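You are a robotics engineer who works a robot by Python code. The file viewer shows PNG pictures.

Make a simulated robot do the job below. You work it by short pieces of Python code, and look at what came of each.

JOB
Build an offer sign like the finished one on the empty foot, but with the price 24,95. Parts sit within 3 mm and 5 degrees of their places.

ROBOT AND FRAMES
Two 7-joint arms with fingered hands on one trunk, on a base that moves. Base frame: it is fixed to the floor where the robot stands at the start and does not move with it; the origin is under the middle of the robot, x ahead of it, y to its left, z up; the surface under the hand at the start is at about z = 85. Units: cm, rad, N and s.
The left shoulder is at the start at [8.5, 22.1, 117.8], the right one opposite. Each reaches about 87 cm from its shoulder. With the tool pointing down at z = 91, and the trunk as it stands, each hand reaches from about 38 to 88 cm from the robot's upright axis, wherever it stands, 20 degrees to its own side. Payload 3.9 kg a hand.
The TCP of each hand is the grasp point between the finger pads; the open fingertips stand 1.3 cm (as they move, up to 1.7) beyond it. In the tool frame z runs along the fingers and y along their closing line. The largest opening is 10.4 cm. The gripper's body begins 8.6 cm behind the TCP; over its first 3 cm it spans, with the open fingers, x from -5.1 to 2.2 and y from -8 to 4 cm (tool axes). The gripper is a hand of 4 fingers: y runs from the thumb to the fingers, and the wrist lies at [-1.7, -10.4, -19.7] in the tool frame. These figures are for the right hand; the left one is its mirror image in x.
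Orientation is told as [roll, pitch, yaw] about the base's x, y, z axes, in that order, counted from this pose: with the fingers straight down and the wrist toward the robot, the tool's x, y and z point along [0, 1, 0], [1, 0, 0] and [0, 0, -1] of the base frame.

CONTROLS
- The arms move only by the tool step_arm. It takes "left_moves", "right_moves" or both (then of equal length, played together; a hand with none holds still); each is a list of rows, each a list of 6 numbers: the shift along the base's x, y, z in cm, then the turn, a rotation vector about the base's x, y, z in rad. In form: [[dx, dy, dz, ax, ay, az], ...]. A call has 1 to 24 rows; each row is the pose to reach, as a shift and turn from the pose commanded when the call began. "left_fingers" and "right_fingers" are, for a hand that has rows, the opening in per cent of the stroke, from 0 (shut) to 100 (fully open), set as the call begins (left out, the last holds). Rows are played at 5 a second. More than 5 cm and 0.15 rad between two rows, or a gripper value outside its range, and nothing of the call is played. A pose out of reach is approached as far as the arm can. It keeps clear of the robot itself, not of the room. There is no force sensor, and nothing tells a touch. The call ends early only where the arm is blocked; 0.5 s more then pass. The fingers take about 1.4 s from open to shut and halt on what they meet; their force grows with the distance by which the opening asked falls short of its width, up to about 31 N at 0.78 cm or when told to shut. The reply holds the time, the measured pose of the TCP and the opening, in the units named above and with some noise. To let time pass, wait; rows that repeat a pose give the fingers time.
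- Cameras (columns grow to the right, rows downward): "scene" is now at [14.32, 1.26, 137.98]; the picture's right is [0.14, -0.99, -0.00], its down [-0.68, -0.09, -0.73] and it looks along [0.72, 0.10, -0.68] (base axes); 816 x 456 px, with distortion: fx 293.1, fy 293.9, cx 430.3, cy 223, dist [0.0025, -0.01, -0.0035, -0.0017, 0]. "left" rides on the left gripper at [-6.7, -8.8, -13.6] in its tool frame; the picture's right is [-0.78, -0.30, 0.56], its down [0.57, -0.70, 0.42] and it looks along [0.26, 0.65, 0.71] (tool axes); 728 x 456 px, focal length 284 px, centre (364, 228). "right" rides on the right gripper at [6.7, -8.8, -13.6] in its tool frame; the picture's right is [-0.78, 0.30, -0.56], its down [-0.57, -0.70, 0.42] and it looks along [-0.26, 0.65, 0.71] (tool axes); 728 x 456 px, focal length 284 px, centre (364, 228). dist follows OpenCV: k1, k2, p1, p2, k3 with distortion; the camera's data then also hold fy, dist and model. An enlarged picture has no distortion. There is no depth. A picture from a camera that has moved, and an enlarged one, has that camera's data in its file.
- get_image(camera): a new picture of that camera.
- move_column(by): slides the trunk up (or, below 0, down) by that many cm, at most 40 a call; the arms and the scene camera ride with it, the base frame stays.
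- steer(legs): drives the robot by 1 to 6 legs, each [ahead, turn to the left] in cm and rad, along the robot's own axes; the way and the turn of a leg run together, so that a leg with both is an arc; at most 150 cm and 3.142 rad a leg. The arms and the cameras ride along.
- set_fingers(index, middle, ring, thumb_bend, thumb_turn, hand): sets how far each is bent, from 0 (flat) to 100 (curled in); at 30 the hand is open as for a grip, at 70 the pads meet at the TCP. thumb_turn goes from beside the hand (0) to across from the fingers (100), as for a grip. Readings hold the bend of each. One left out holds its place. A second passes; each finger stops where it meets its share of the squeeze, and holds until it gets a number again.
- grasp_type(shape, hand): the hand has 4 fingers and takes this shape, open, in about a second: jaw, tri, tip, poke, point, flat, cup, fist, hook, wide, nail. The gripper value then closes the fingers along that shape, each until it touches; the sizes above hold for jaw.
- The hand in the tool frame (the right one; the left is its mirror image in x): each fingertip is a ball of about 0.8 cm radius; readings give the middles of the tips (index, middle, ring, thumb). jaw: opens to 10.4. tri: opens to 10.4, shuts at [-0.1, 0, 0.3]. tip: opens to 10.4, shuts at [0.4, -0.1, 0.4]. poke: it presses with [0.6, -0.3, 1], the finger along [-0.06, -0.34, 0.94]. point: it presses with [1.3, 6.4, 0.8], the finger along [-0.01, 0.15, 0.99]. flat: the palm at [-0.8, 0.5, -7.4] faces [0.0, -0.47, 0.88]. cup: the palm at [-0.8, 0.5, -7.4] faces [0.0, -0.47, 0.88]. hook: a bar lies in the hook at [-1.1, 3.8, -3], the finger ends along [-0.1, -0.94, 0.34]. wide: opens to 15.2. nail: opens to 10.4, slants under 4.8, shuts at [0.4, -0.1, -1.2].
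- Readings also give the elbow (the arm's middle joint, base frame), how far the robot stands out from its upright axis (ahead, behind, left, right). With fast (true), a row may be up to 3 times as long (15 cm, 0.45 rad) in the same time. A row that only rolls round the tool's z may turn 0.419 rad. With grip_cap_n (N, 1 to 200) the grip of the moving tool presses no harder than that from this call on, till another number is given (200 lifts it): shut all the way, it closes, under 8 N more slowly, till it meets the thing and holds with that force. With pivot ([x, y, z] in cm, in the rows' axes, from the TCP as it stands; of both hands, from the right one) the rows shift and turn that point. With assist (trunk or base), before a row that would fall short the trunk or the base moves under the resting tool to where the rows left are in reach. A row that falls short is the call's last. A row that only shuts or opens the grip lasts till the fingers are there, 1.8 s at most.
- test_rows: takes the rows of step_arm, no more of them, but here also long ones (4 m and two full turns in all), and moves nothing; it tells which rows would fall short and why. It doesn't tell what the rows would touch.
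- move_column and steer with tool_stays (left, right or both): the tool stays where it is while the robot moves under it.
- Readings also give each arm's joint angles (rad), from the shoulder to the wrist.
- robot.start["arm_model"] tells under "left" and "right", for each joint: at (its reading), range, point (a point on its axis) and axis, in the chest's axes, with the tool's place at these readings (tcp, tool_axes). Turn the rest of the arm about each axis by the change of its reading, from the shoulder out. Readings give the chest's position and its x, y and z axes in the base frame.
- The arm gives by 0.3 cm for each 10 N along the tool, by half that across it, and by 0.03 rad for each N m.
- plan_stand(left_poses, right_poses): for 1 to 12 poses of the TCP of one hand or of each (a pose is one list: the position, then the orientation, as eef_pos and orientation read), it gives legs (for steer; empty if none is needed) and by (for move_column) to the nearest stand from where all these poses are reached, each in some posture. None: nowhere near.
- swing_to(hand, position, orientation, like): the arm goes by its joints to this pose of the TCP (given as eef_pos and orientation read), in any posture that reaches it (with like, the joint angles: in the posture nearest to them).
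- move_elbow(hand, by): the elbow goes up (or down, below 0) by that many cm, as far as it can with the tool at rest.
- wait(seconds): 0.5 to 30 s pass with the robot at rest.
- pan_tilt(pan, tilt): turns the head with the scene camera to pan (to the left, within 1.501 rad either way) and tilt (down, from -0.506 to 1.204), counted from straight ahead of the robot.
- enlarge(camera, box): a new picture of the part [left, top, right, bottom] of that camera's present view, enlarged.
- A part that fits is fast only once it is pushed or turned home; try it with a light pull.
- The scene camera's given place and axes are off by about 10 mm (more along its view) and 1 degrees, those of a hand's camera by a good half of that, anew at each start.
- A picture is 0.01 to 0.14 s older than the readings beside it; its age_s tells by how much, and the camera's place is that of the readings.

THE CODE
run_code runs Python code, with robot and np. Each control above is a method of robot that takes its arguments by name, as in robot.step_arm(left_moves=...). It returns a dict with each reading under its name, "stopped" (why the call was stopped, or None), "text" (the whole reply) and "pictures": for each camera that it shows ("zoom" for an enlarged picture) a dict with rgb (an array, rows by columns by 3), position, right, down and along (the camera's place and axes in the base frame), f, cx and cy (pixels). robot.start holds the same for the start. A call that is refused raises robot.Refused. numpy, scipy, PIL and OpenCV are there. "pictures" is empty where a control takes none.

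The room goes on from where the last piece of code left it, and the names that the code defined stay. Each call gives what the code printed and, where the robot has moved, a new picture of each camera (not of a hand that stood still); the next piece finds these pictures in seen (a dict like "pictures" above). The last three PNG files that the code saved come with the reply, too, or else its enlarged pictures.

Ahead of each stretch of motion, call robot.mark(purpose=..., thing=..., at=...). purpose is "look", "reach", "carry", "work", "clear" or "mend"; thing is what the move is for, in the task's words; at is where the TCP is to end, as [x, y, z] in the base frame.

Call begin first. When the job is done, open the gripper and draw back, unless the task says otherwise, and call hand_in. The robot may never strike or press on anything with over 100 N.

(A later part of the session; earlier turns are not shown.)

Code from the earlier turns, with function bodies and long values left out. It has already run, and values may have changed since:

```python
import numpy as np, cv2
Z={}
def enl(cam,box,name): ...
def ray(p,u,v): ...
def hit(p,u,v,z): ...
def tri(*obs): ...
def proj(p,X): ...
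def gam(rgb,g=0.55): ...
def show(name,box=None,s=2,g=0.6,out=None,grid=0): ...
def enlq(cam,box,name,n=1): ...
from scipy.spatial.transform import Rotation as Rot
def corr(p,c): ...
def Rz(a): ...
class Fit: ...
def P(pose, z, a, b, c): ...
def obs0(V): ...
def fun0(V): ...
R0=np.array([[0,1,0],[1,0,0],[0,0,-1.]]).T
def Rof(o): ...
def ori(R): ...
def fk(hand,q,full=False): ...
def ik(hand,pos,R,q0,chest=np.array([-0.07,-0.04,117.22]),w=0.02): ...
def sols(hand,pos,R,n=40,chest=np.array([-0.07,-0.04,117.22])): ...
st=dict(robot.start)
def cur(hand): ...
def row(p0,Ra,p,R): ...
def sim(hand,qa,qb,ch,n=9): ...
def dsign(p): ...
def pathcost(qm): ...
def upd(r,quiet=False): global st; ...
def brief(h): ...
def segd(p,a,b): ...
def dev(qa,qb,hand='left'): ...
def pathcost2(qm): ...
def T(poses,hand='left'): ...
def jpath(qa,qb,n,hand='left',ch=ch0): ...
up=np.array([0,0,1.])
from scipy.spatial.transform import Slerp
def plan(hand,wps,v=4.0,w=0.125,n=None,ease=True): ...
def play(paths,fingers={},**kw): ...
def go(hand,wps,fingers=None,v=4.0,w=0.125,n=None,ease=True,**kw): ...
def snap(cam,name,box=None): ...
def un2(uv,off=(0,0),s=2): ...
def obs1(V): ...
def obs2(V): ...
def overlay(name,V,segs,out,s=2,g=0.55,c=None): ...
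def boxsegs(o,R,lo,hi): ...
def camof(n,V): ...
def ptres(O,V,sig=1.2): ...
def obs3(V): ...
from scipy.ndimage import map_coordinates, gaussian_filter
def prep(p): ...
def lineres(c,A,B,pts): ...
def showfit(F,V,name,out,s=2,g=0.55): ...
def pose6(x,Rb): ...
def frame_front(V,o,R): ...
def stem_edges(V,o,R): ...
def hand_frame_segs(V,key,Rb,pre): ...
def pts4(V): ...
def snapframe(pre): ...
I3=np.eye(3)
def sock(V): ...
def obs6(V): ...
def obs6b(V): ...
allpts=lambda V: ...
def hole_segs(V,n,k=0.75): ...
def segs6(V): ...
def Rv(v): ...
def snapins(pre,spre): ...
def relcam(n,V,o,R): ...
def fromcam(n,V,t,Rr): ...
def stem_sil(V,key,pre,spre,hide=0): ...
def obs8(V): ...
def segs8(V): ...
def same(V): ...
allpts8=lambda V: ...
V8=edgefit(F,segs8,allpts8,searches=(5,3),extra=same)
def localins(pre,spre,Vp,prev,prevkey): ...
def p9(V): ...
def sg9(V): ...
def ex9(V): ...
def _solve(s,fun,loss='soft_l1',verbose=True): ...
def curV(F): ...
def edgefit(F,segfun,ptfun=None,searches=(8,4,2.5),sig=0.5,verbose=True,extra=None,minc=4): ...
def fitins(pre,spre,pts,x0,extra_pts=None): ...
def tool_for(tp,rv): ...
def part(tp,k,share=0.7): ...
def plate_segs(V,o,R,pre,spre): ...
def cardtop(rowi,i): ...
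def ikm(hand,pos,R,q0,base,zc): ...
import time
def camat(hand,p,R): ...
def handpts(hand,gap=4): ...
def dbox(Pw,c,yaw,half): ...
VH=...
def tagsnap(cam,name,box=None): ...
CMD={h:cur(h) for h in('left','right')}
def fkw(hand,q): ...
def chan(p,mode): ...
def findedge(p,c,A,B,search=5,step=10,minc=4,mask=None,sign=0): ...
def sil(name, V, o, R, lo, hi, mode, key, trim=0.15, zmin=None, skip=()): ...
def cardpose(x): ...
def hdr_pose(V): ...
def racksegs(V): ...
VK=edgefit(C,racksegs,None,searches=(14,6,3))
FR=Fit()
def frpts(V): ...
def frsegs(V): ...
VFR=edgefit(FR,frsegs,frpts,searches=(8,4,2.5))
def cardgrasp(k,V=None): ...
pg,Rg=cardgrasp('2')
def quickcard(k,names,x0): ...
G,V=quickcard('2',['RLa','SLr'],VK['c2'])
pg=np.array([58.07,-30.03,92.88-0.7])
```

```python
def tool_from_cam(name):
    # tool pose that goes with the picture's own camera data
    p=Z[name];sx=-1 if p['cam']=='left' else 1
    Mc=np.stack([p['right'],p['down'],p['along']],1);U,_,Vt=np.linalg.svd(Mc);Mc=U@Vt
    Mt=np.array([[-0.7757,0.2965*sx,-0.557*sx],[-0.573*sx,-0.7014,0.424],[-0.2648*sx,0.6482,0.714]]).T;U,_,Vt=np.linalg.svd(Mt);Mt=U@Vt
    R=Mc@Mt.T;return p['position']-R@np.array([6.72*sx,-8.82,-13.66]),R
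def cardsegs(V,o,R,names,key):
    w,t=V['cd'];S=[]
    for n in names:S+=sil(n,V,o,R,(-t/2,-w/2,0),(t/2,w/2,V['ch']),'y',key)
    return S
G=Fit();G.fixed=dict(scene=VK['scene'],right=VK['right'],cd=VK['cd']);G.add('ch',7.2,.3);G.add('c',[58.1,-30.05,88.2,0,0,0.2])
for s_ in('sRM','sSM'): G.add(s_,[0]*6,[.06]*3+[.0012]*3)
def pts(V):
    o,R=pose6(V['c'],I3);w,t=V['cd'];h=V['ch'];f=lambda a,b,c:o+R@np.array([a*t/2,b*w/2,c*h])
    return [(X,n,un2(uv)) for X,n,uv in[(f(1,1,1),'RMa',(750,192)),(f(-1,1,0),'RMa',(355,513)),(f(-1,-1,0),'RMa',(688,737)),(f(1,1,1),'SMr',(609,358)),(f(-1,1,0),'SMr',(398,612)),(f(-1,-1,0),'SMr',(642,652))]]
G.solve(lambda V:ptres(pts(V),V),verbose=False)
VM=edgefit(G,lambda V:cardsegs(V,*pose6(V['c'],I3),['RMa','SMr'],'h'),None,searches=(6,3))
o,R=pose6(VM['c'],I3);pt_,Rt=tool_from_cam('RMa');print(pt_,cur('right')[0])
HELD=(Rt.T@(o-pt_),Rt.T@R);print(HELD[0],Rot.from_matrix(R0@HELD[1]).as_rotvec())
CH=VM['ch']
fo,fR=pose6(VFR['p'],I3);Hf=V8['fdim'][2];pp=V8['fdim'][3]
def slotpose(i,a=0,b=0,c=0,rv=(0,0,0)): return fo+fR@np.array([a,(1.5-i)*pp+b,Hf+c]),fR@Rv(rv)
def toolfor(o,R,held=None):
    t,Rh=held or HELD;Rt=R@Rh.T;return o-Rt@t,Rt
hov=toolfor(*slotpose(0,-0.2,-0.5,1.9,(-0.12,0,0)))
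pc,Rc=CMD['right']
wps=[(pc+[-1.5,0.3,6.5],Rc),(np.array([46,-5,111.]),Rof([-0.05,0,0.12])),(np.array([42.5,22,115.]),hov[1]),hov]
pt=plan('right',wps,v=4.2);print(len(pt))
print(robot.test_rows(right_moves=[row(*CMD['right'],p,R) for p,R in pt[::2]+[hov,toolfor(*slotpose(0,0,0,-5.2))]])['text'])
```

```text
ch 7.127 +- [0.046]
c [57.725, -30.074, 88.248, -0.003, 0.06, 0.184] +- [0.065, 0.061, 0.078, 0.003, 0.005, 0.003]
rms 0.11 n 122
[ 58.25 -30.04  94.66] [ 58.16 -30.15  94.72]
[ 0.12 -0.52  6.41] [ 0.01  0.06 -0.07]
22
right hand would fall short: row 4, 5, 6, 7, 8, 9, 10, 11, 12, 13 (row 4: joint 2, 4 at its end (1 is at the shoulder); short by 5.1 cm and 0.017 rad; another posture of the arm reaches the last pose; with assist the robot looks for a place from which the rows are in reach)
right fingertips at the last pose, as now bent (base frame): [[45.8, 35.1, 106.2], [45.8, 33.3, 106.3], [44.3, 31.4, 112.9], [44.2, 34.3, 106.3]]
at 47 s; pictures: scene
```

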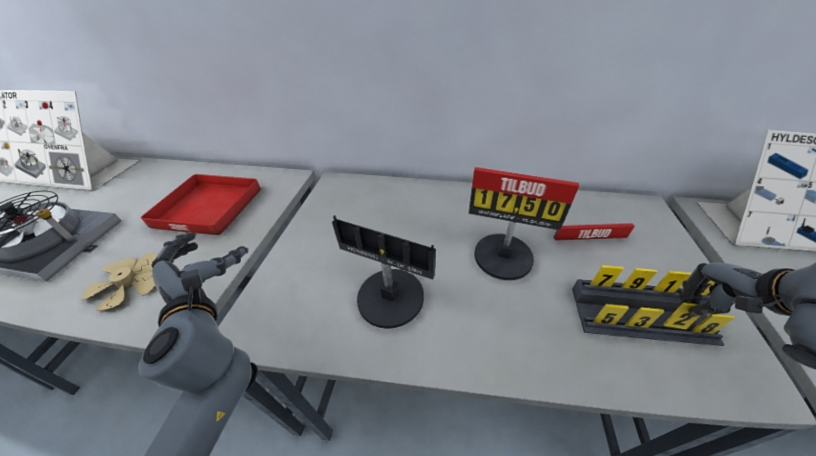

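```python
def arc(hov,lift):
    pc,Rc=CMD['right'];sl=Slerp([0,1],Rot.from_matrix([Rc,hov[1]]))
    wps=[(pc+lift,Rc)]
    if pc[1]<-16: wps.append((np.array([57.5,-11,109.]),sl(0.25).as_matrix()))
    wps+=[(np.array([53,5,114.]),sl(0.6).as_matrix())]
    if hov[0][1]>26: wps.append((np.array([47,19,115.5]),sl(0.9).as_matrix()))
    return wps+[hov]
pt=plan('right',arc(hov,np.array([0,0.5,6.5])),v=4.3);print(len(pt))
rr=robot.test_rows(right_moves=[row(*CMD['right'],p,R) for p,R in pt[:23]+[toolfor(*slotpose(0,0,0,-5.2))]]);print(rr['text'])
if 'every row' in rr['text']:
    play({'right':pt})
    tagsnap('right','RN');tagsnap('right','RNa',[245,245,405,385]);tagsnap('scene','SNf',[310,175,450,290])
    show('RNa',None,2,.5,'a');show('SNf',None,2,.5,'b')
```

```text
21
every row is in reach
right fingertips at the last pose, as now bent (base frame): [[45.8, 35.1, 106.2], [45.8, 33.3, 106.3], [44.3, 31.4, 112.9], [44.2, 34.3, 106.3]]
right err [ 0.07 -0.38  0.02] [0.003, -0.0, 0.005]
right [44.88, 34.23, 113.61] [-0.124, -0.054, 0.068] gap 0.1 q [2.018, 0.096, -1.426, 1.321, 1.319, -1.677, 1.745] elbow [35.03, -0.89, 132.93] chest [0.01, -0.17, 120.93] t 51.7
at 52 s; pictures: scene, right, a.png, b.png
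```

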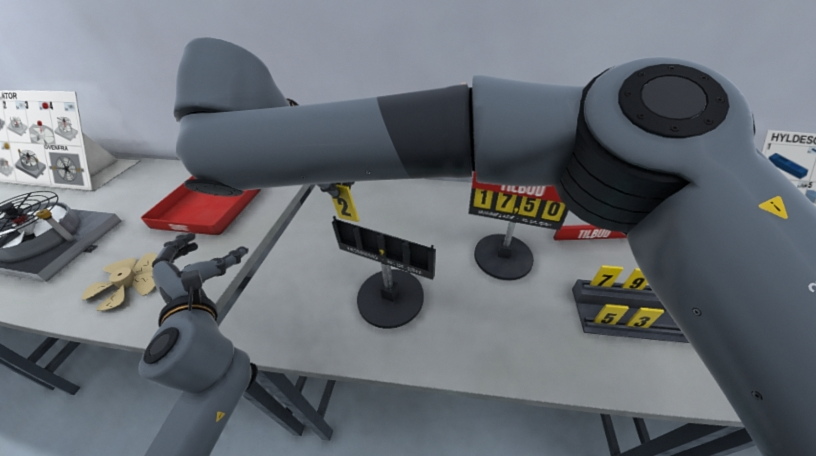

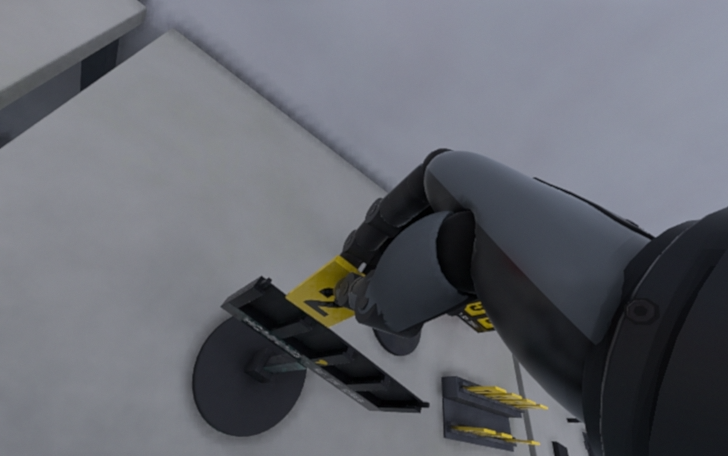

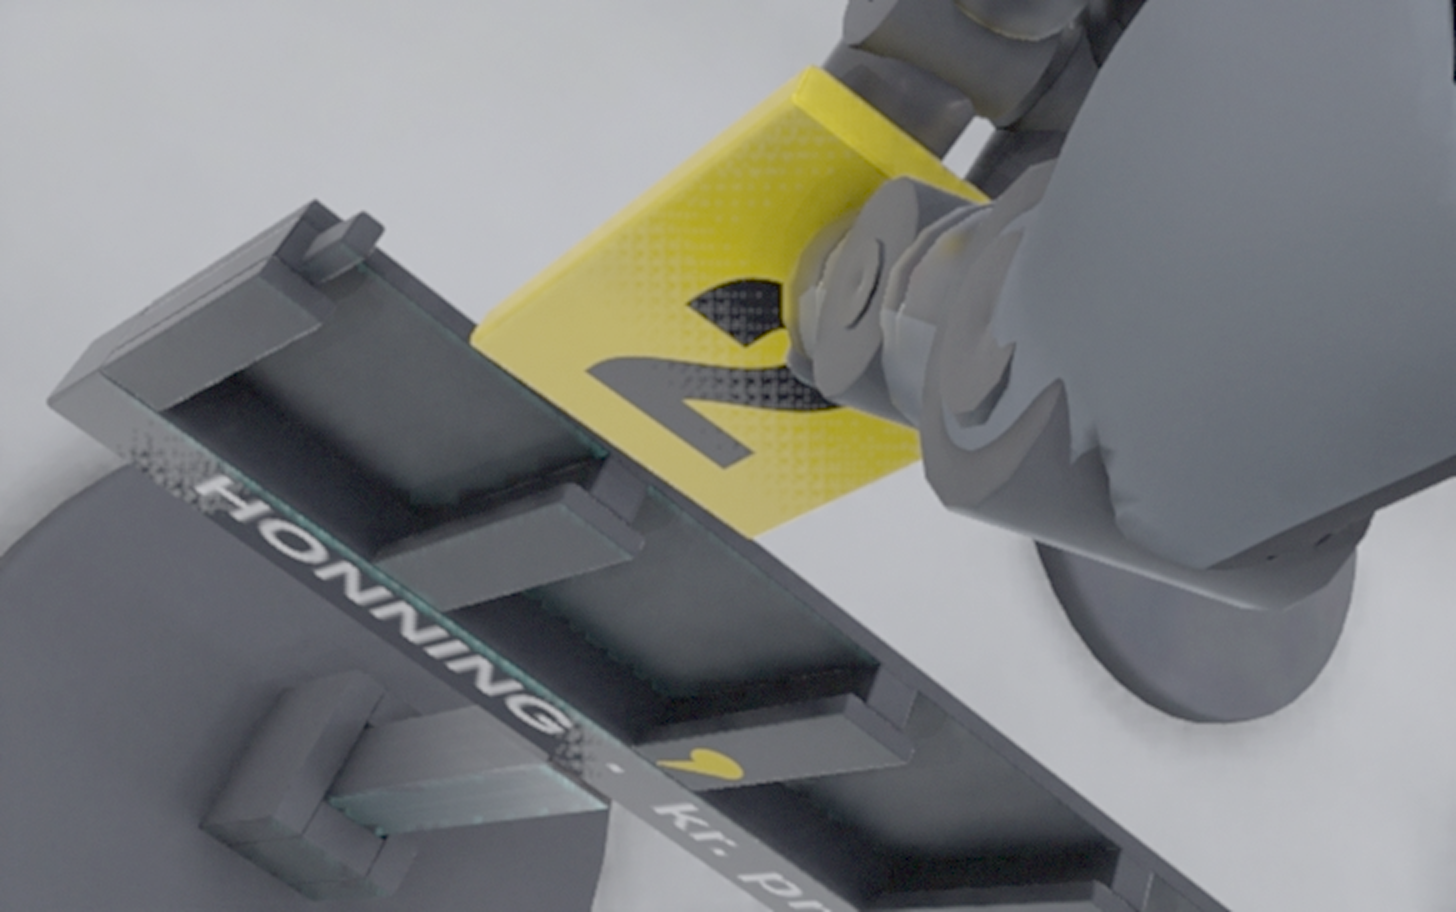

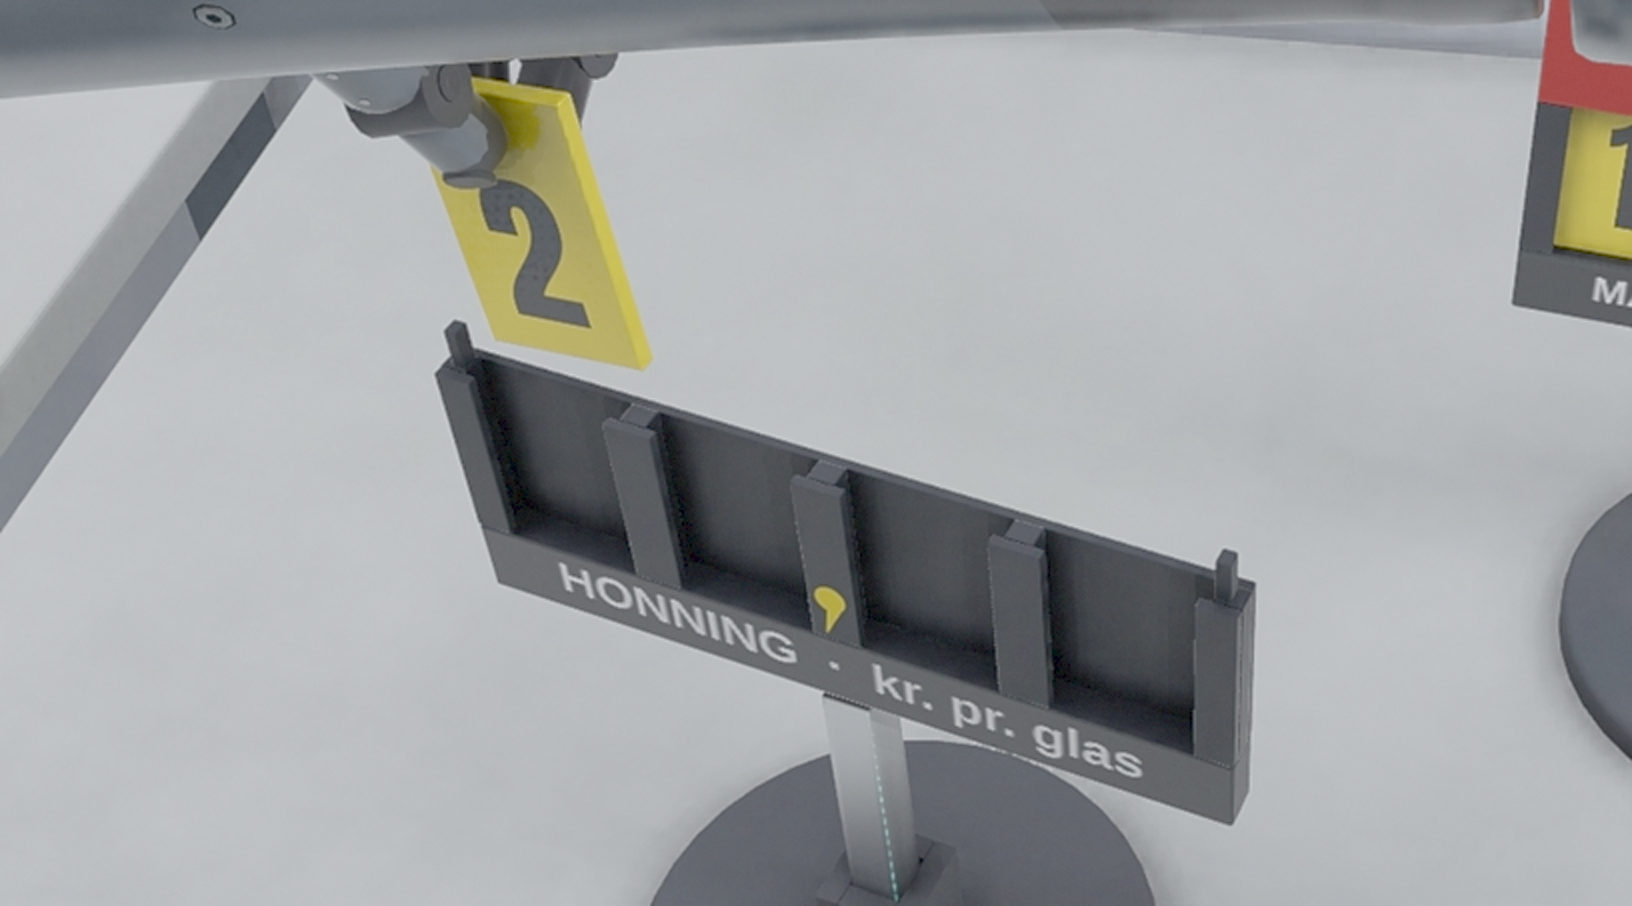

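```python
from scipy.ndimage import maximum_filter
def zoombox(cam,Pw,V,margin=10,minw=0):
    p=corr(robot.get_image(camera=cam)['pictures'][cam],V[cam]);q=proj(p,np.array(Pw));H,W=p['rgb'].shape[:2]
    lo=q.min(0)-margin;hi=q.max(0)+margin
    if hi[0]-lo[0]<minw: m=(lo[0]+hi[0])/2;lo[0]=m-minw/2;hi[0]=m+minw/2
    return [max(0,lo[0]),max(0,lo[1]),min(W,hi[0]),min(H,hi[1])]
def colmask(n):
    p=Z[n];m=maximum_filter((chan(p,'y')>25)|(chan(p,'r')>45),15)
    p['mask']=lambda x:m[int(x[1]),int(x[0])]
CAL=dict(scene=VK['scene'],right=VK['right'],left=V8['left'],cd=VK['cd'],ch=CH,fdim=V8['fdim'],W=V8['hdim'][0],peg=VFR['peg'],sd=V8['sd'],hdim=VK['hdim'])
def framesegs(V,names,pegs=True,top=True):
    o,R=pose6(V['p'],I3);W=V['W'];Tf,Hb,Hf=V['fdim'][:3];pb,pw,pd,ph=V['peg'];S=[]
    for n in names:
        S+=sil(n,V,o,R,(-Tf/2,-W/2,0),(Tf/2,W/2,Hf),-1,'fr',trim=0.3)
        if pegs:
            for s_ in(1,-1): S+=sil(n,V,o,R,(-pd/2,s_*pb-pw/2,Hf),(pd/2,s_*pb+pw/2,Hf+ph),-1,'pg%d'%s_,trim=0.08,zmin=Hf+0.6)
    return S
FP=np.array(VFR['p']);CNT=[0]
def measure(i,showit=True,cardmin=None):
    global FP,HELD,fo,fR
    CNT[0]+=1;tg='%02d'%CNT[0];W=CAL['W']
    pa,Ra=cur('right');o,R=pa+Ra@HELD[0],Ra@HELD[1]
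    cc=[o+R@[0,b*2.1,c] for b in(-1,1) for c in(0,7.1)];sl_=[slotpose(i,a,b*3.2,c)[0] for a in(-.6,.6) for b in(-1,1) for c in(-2,1.3)]
    fr=[fo+fR@[a,b*W/2,c] for a in(-.6,.6) for b in(-1,1) for c in(0,8.6)]
    names={}
    for cam,L in(('right','R'),('scene','S')):
        for suf,Pw in(('c',cc+sl_),('f',fr)):
            n=L+tg+suf;p=snap(cam,n,zoombox(cam,Pw,CAL,10 if cam=='right' else 5));p['stop']='s'+L+tg;names[L+suf]=n
            Z[n+'m']=dict(p);colmask(n+'m')
    G=Fit();G.fixed=dict(CAL);G.add('p',FP,[.3,.3,.1,.004,.004,.02]);pt_,Rt=tool_from_cam(names['Rc']);o,R=pt_+Rt@HELD[0],Rt@HELD[1]
    G.add('c',list(o)+list(Rot.from_matrix(R).as_rotvec()),[1,1,1,.2,.2,.2])
    G.add('sR'+tg,[0]*6,[.12]*3+[.002]*3);G.add('sS'+tg,[0]*6,[.08]*3+[.0012]*3)
    def sg(V): return cardsegs(V,*pose6(V['c'],I3),[names['Rc'],names['Sc']],'h')+framesegs(V,[n+'m' for n in names.values()])
    V=edgefit(G,sg,None,searches=(22,12,5,2.5),verbose=False,minc=8)
    FP=np.array(V['p']);fo,fR=pose6(FP,I3);o,R=pose6(V['c'],I3);so,_=slotpose(i)
    rel=fR.T@(o-so);rv=Rot.from_matrix(fR.T@R).as_rotvec()
    tc,Rc_=relcam(names['Rc'],V,o,R);c=corr(Z[names['Rc']],CAL['right']);M=np.stack([c['right'],c['down'],c['along']],1)
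    HELD=(Rt.T@(c['position']+M@tc-pt_),Rt.T@M@Rc_)
    print('card in slot',np.round(rel,3).tolist(),'rot',np.round(rv,3).tolist(),'| frame',np.round(FP,3).tolist(),'| rms %.2f'%np.sqrt(np.mean(G.res**2)),'| held',HELD[0],Rot.from_matrix(R0@HELD[1]).as_rotvec())
    if showit:
        for k,out in(('Rc','a'),('Sc','b')):
            G.S=[((s[0][:-1] if s[0].endswith('m') else s[0]),)+tuple(s[1:]) for s in G.S];showfit(G,V,names[k],out,g=.5)
    return dict(o=o,R=R,rel=rel,rv=rv,G=G,V=V,names=names)
t=time.time();M1=measure(0);print(time.time()-t);showfit(M1['G'],M1['V'],M1['names']['Rf'],'c')
```

```text
card in slot [-0.179, -1.122, 1.697] rot [-0.128, 0.029, -0.024] | frame [44.875, 27.085, 97.837, 0.005, 0.0, -0.007] | rms 0.78 | held [-0.09 -0.37  6.93] [-0.    0.09 -0.09]
11.295632362365723
at 52 s; pictures: a.png, b.png, c.png
```

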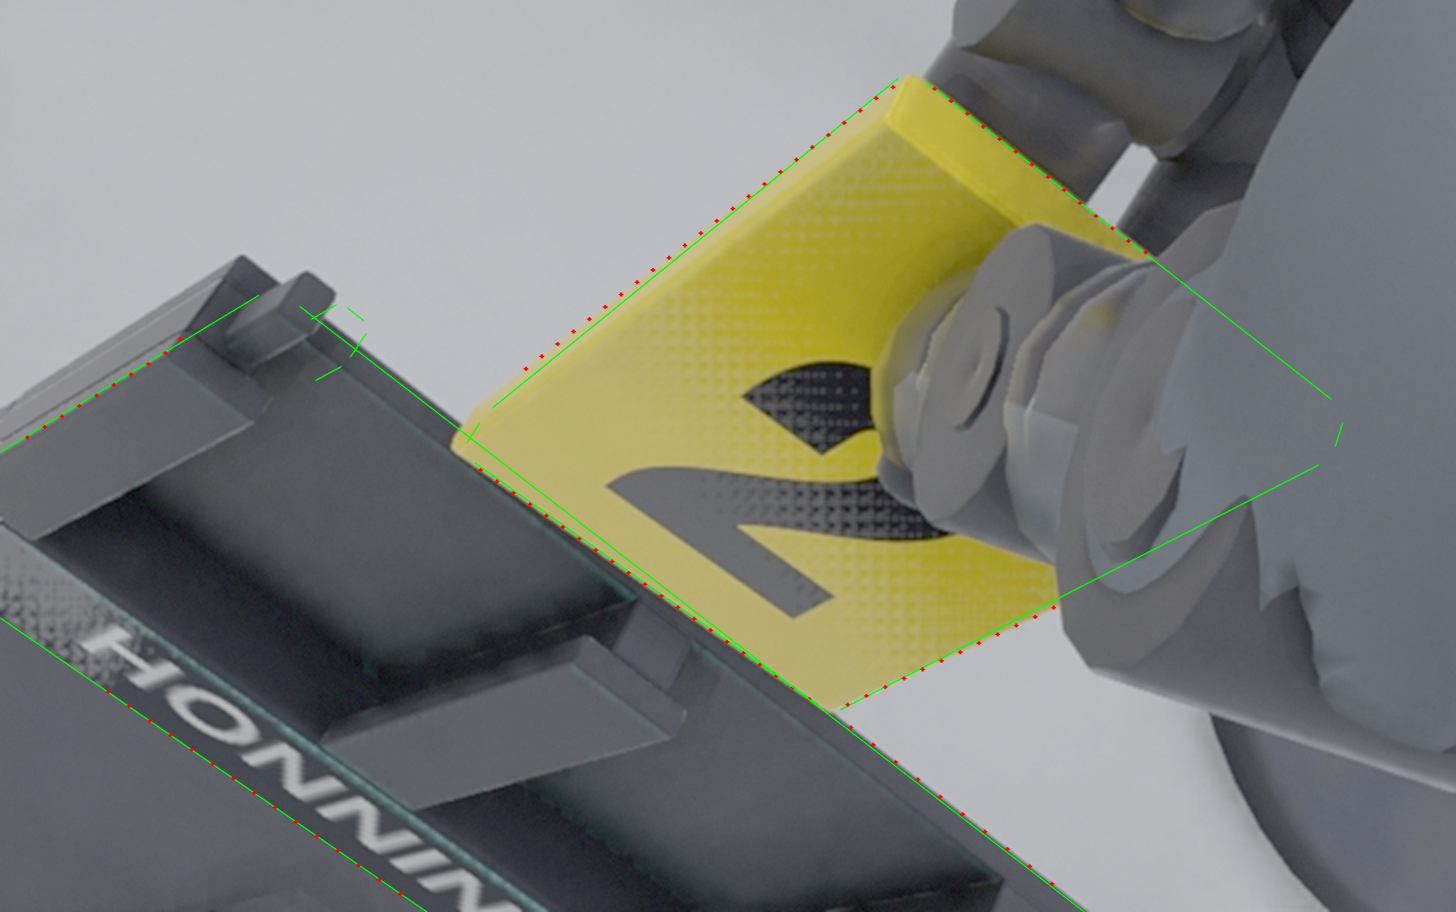

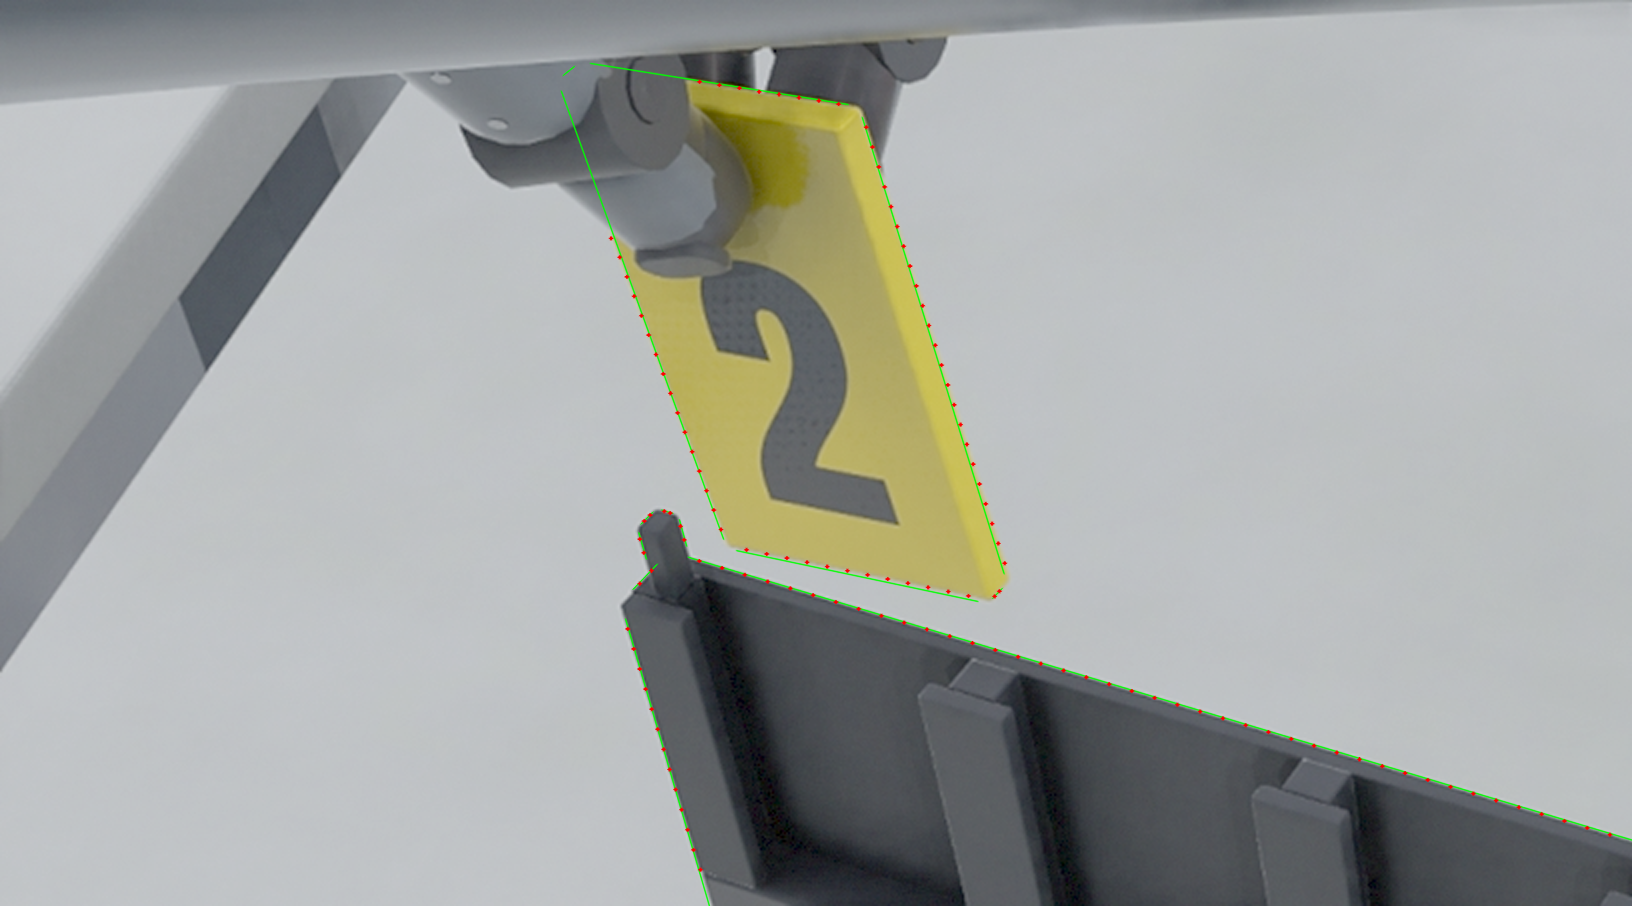

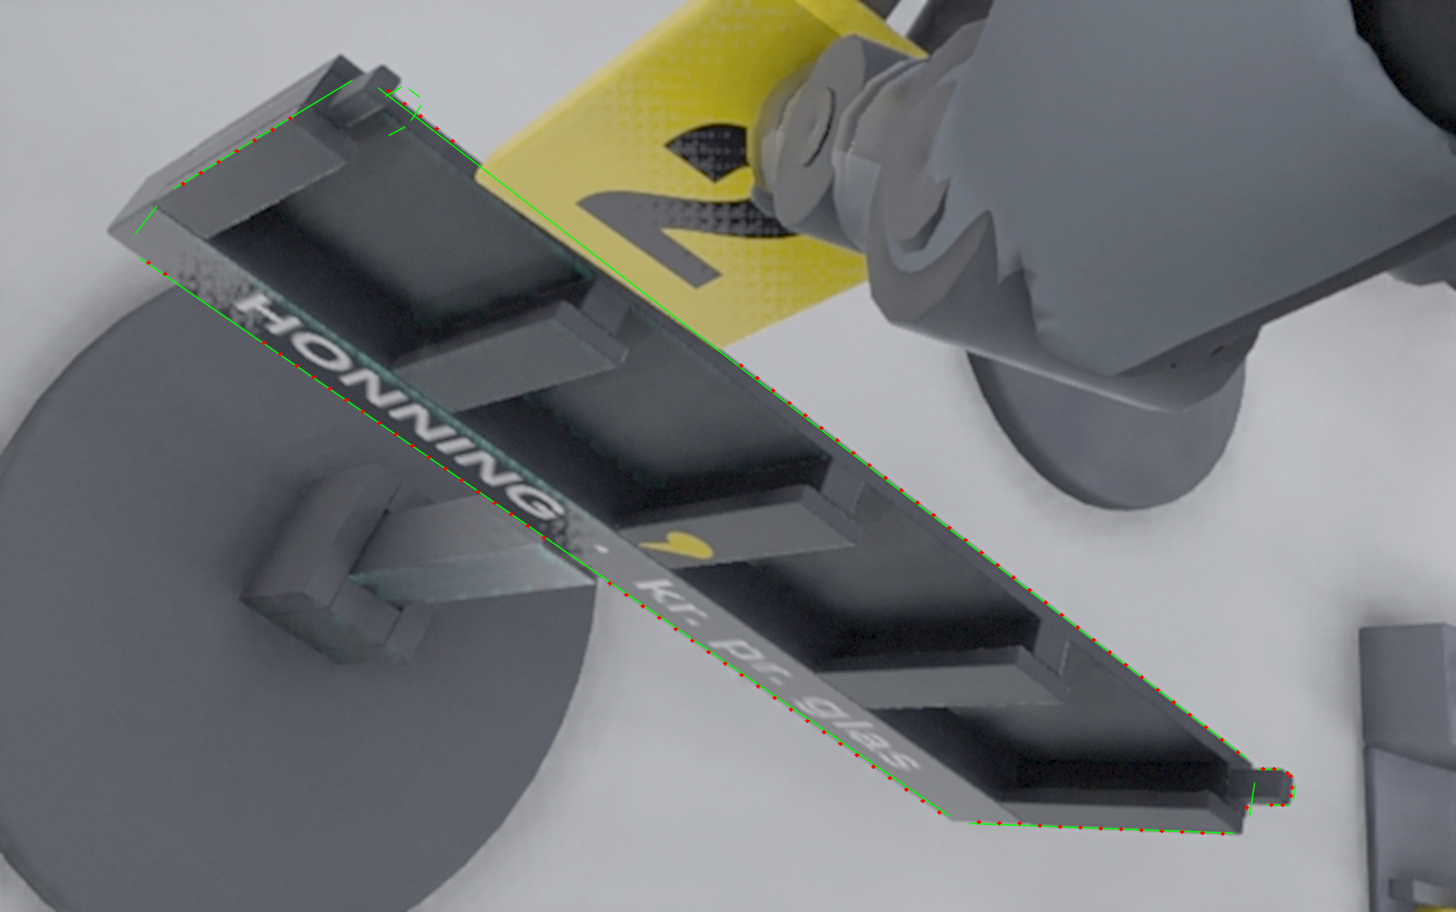

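```python
_fe2=findedge
def findedge(p,c,A,B,search=5,step=10,minc=4,mask=None,sign=0):
    if sign!='d': return _fe2(p,c,A,B,search,step,minc,mask,sign)
    if 'chd' not in p:
        a=prep(p);p['chd']=a.mean(2);p['bg']=np.percentile(p['chd'][(np.abs(chan(p,'y'))<14)],90)
    im=p['chd'];H,W=im.shape
    if min((A-c['position'])@c['along'],(B-c['position'])@c['along'])<1: return np.zeros((0,2))
    a,b=proj(c,np.array([A,B]));L=np.linalg.norm(b-a)
    if L<3: return np.zeros((0,2))
    t=(b-a)/L;nr=np.array([-t[1],t[0]]);n=int(np.clip(L/step,2,50));out=[]
    ss=np.arange(-search-3,search+3.01,0.25);hw=min(3,L/n/2);tt=np.linspace(-hw,hw,5)
    for k in (np.arange(n)+.5)/n:
        m=a+k*(b-a)
        if not(search+5<m[0]<W-search-6 and search+5<m[1]<H-search-6): continue
        if mask is not None and mask(m): continue
        g=m+ss[:,None,None]*nr+tt[None,:,None]*t
        pr=map_coordinates(im,[g[...,1],g[...,0]],order=1).mean(1)
        lo=pr[:-16];hi=pr[16:];d=(lo-hi)*(lo>0.84*p['bg']);i=np.argmax(d)
        if d[i]<16: continue
        seg=pr[max(0,i-4):i+21];s_=ss[max(0,i-4):i+21];gd=-np.diff(seg);gd=np.maximum(gd-0.3*gd.max(),0)
        x=m+nr*(gd@((s_[1:]+s_[:-1])/2))/gd.sum()
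        if mask is not None and mask(x): continue
        out.append(x)
    return np.array(out).reshape(-1,2)
def framesegs(V,names,pegs=True):
    o,R=pose6(V['p'],I3);W=V['W'];Tf,Hb,Hf=V['fdim'][:3];pb,pw,pd,ph=V['peg'];S=[]
    for n in names:
        S+=sil(n,V,o,R,(-Tf/2,-W/2,0),(Tf/2,W/2,Hf),'d','fr',trim=0.3)
        if pegs:
            for s_ in(1,-1): S+=sil(n,V,o,R,(-pd/2,s_*pb-pw/2,Hf),(pd/2,s_*pb+pw/2,Hf+ph),'d','pg%d'%s_,trim=0.08,zmin=Hf+0.6)
    return S
FP=np.array(VFR['p']);o,R=pose6(VM['c'],I3);pt_,Rt=tool_from_cam('RMa');HELD=(Rt.T@(o-pt_),Rt.T@R)
M1=measure(0);showfit(M1['G'],M1['V'],M1['names']['Rf'],'c');print({k:np.round(v,3).tolist() for k,v in M1['G'].v.items() if k[0]=='s'},M1['G'].sd['c'])
```

```text
card in slot [-0.324, -1.306, 1.915] rot [-0.115, 0.01, -0.008] | frame [44.804, 27.224, 97.954, 0.002, -0.001, -0.01] | rms 0.46 | held [ 0.15 -0.59  6.37] [ 0.01  0.07 -0.08]
{'sR02': [0.277, 0.249, 0.003, -0.0, -0.001, -0.0], 'sS02': [-0.12, 0.001, 0.117, -0.0, -0.0, -0.0]} [0.07 0.07 0.06 0.   0.   0.  ]
at 52 s; pictures: a.png, b.png, c.png
```

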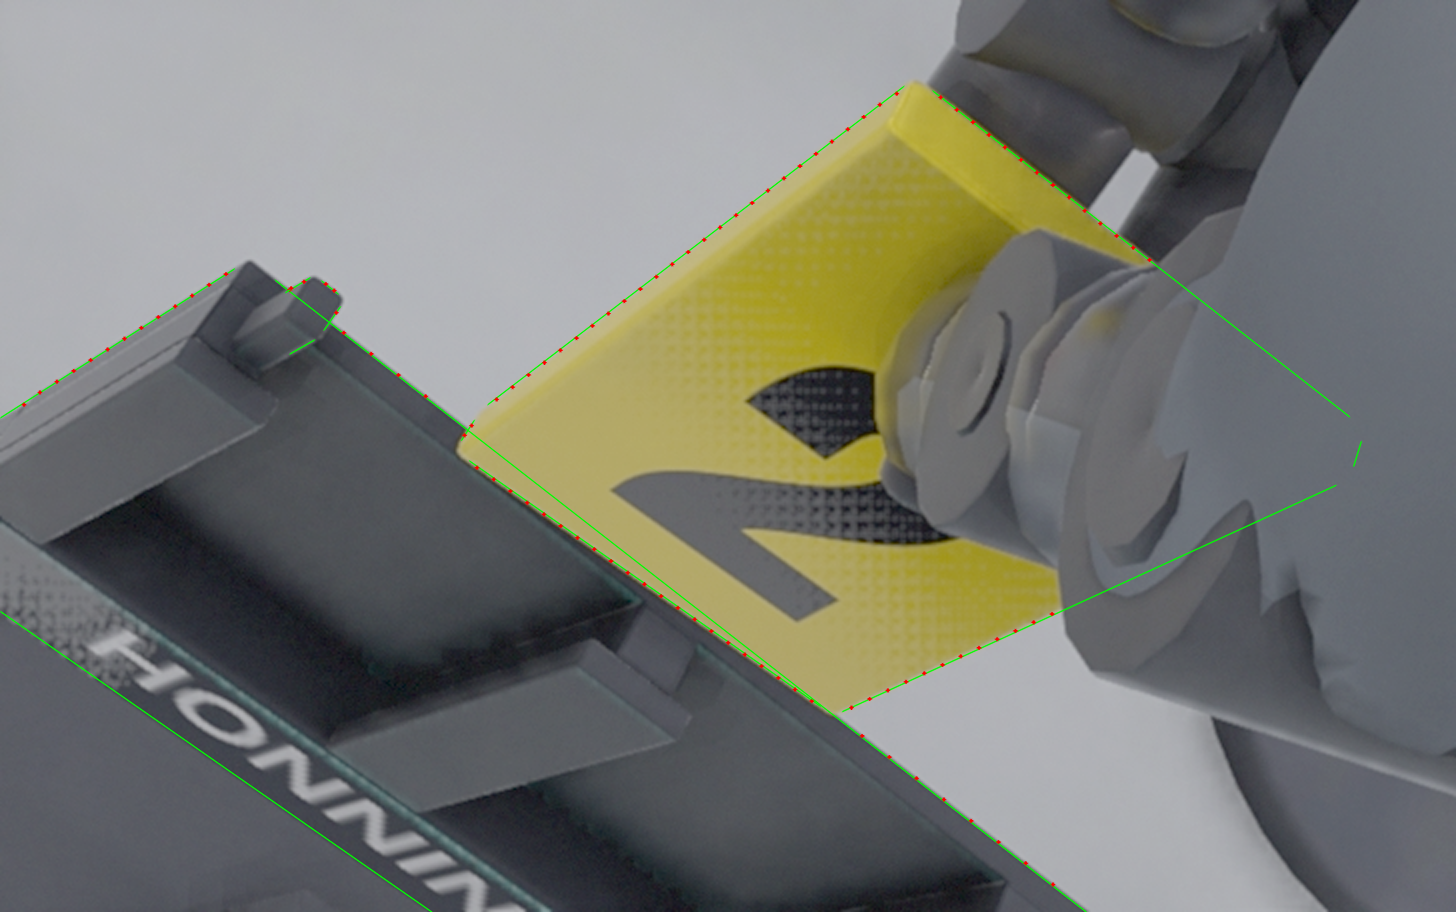

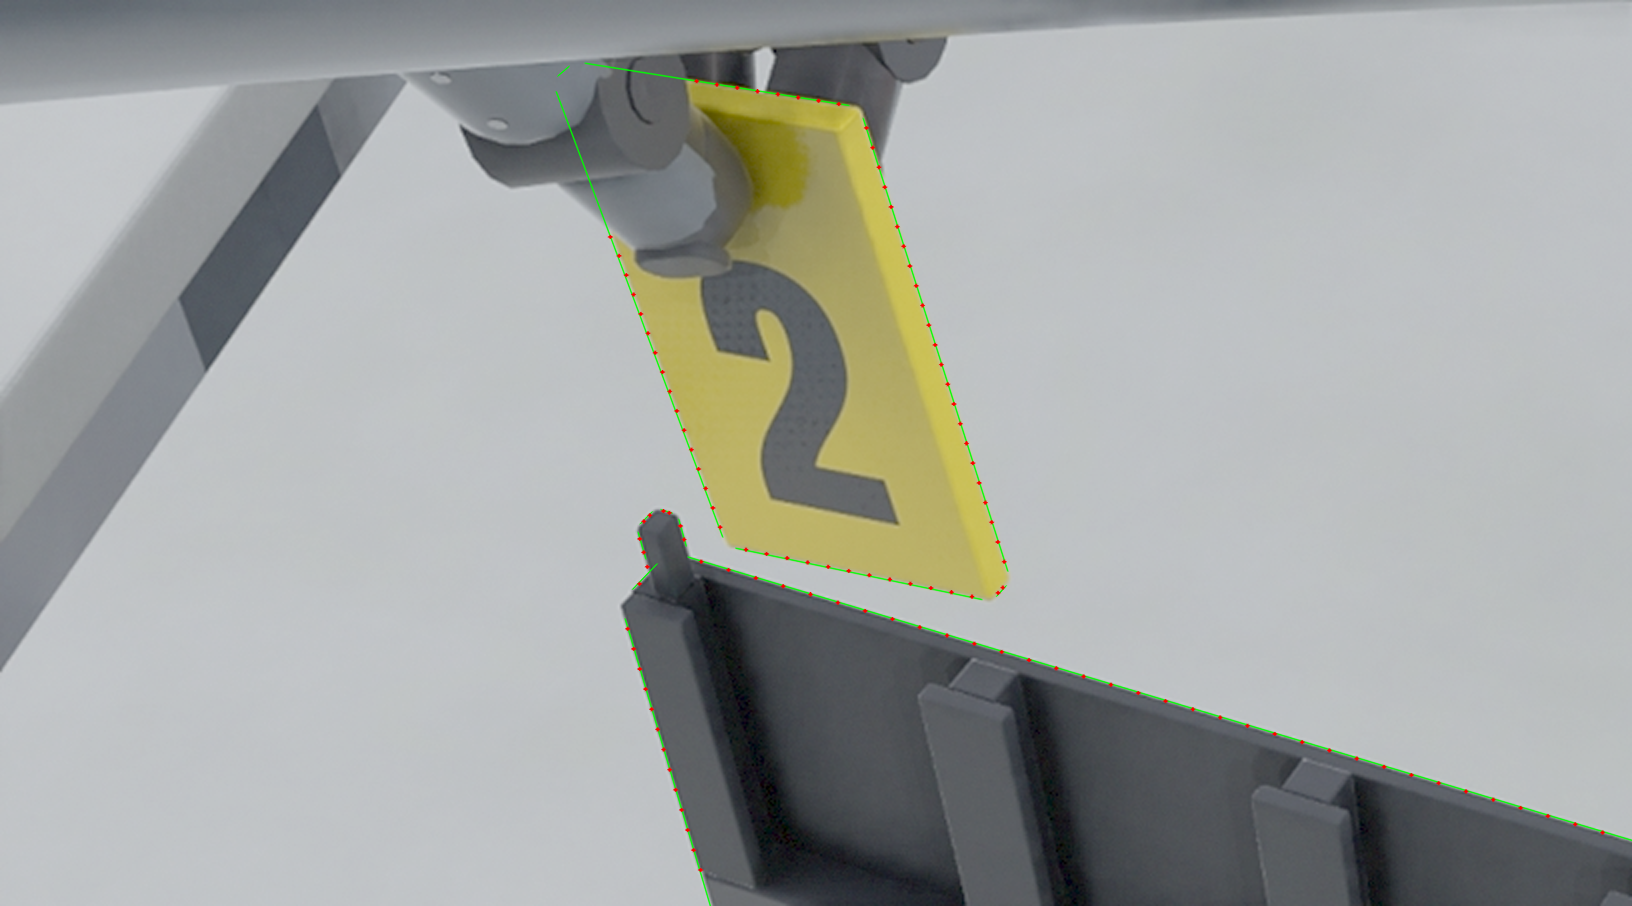

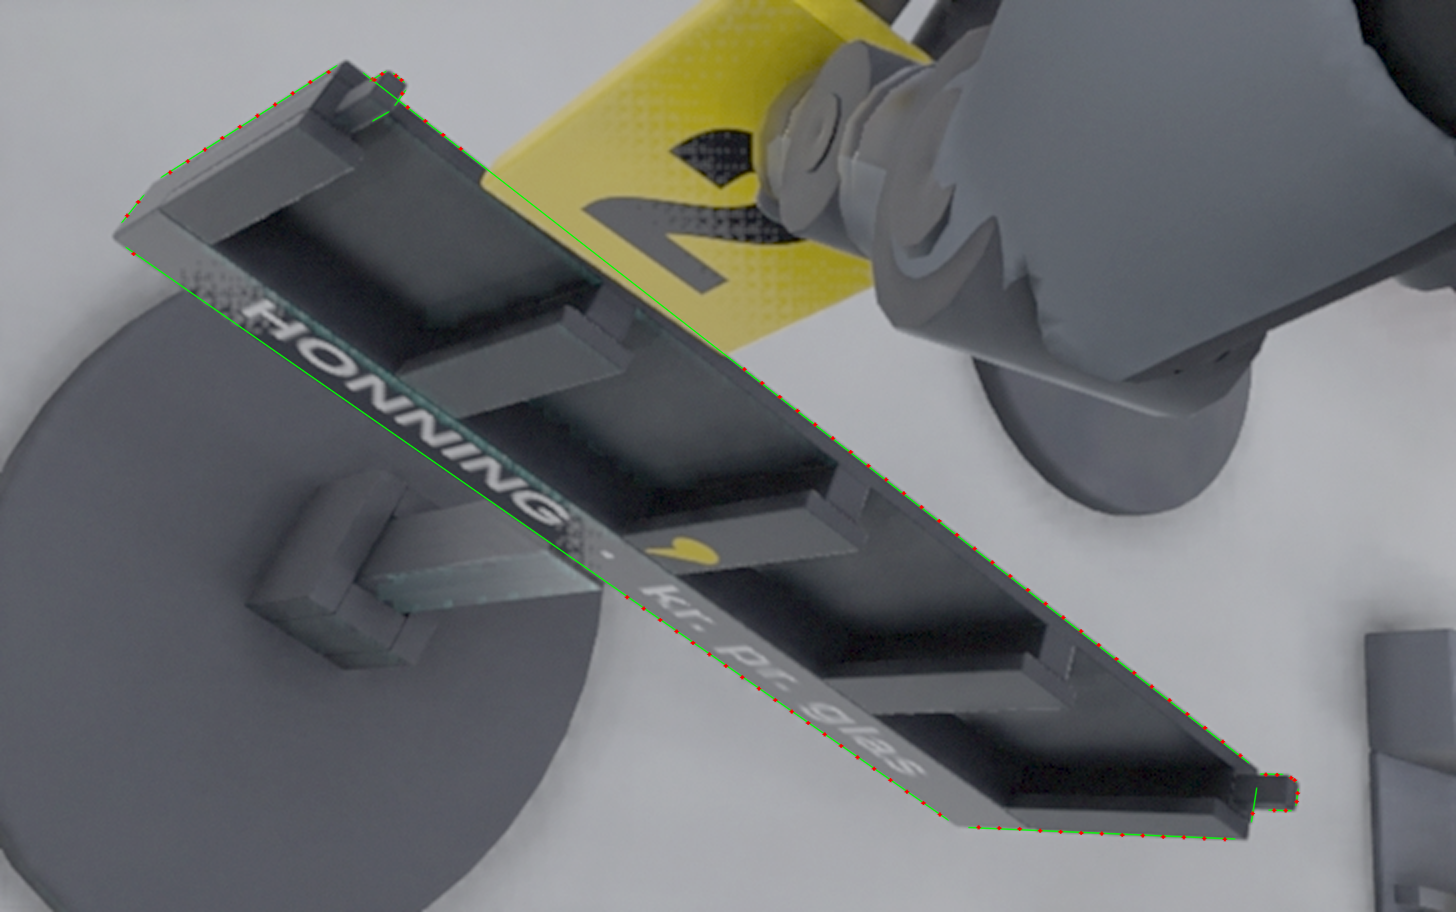

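```python
def cardpath(M,i,steps,base=None):
    pc,Rc=base or CMD['right'];t=Rc.T@(M['o']-pc);Rh=Rc.T@M['R']
    return [toolfor(*slotpose(i,a,b,c,(phi,0,0)),held=(t,Rh)) for a,b,c,phi in steps]
robot.mark(purpose='work',thing='digit 2 into the first slot',at=[45.2,34.6,106.8])
play({'right':cardpath(M1,0,[(-0.25,-0.8,1.1,-0.12),(-0.2,-0.58,0.35,-0.12),(-0.2,-0.55,-0.07,-0.12)])})
M2=measure(0)
```

```text
right err [-0.04 -0.06  0.02] [0.005, -0.002, -0.004]
right [44.84, 35.34, 111.62] [-0.128, -0.065, 0.068] gap 0.06 q [1.998, 0.045, -1.454, 1.276, 1.293, -1.655, 1.754] elbow [34.43, 0.21, 131.71] chest [-0.03, -0.1, 120.93] t 52.8
card in slot [-0.239, -0.384, -0.079] rot [-0.128, -0.002, -0.013] | frame [44.752, 27.237, 97.956, 0.001, -0.001, -0.011] | rms 0.43 | held [ 0.1  -0.62  6.37] [-0.    0.07 -0.08]
at 53 s; pictures: scene, right, a.png, b.png
```

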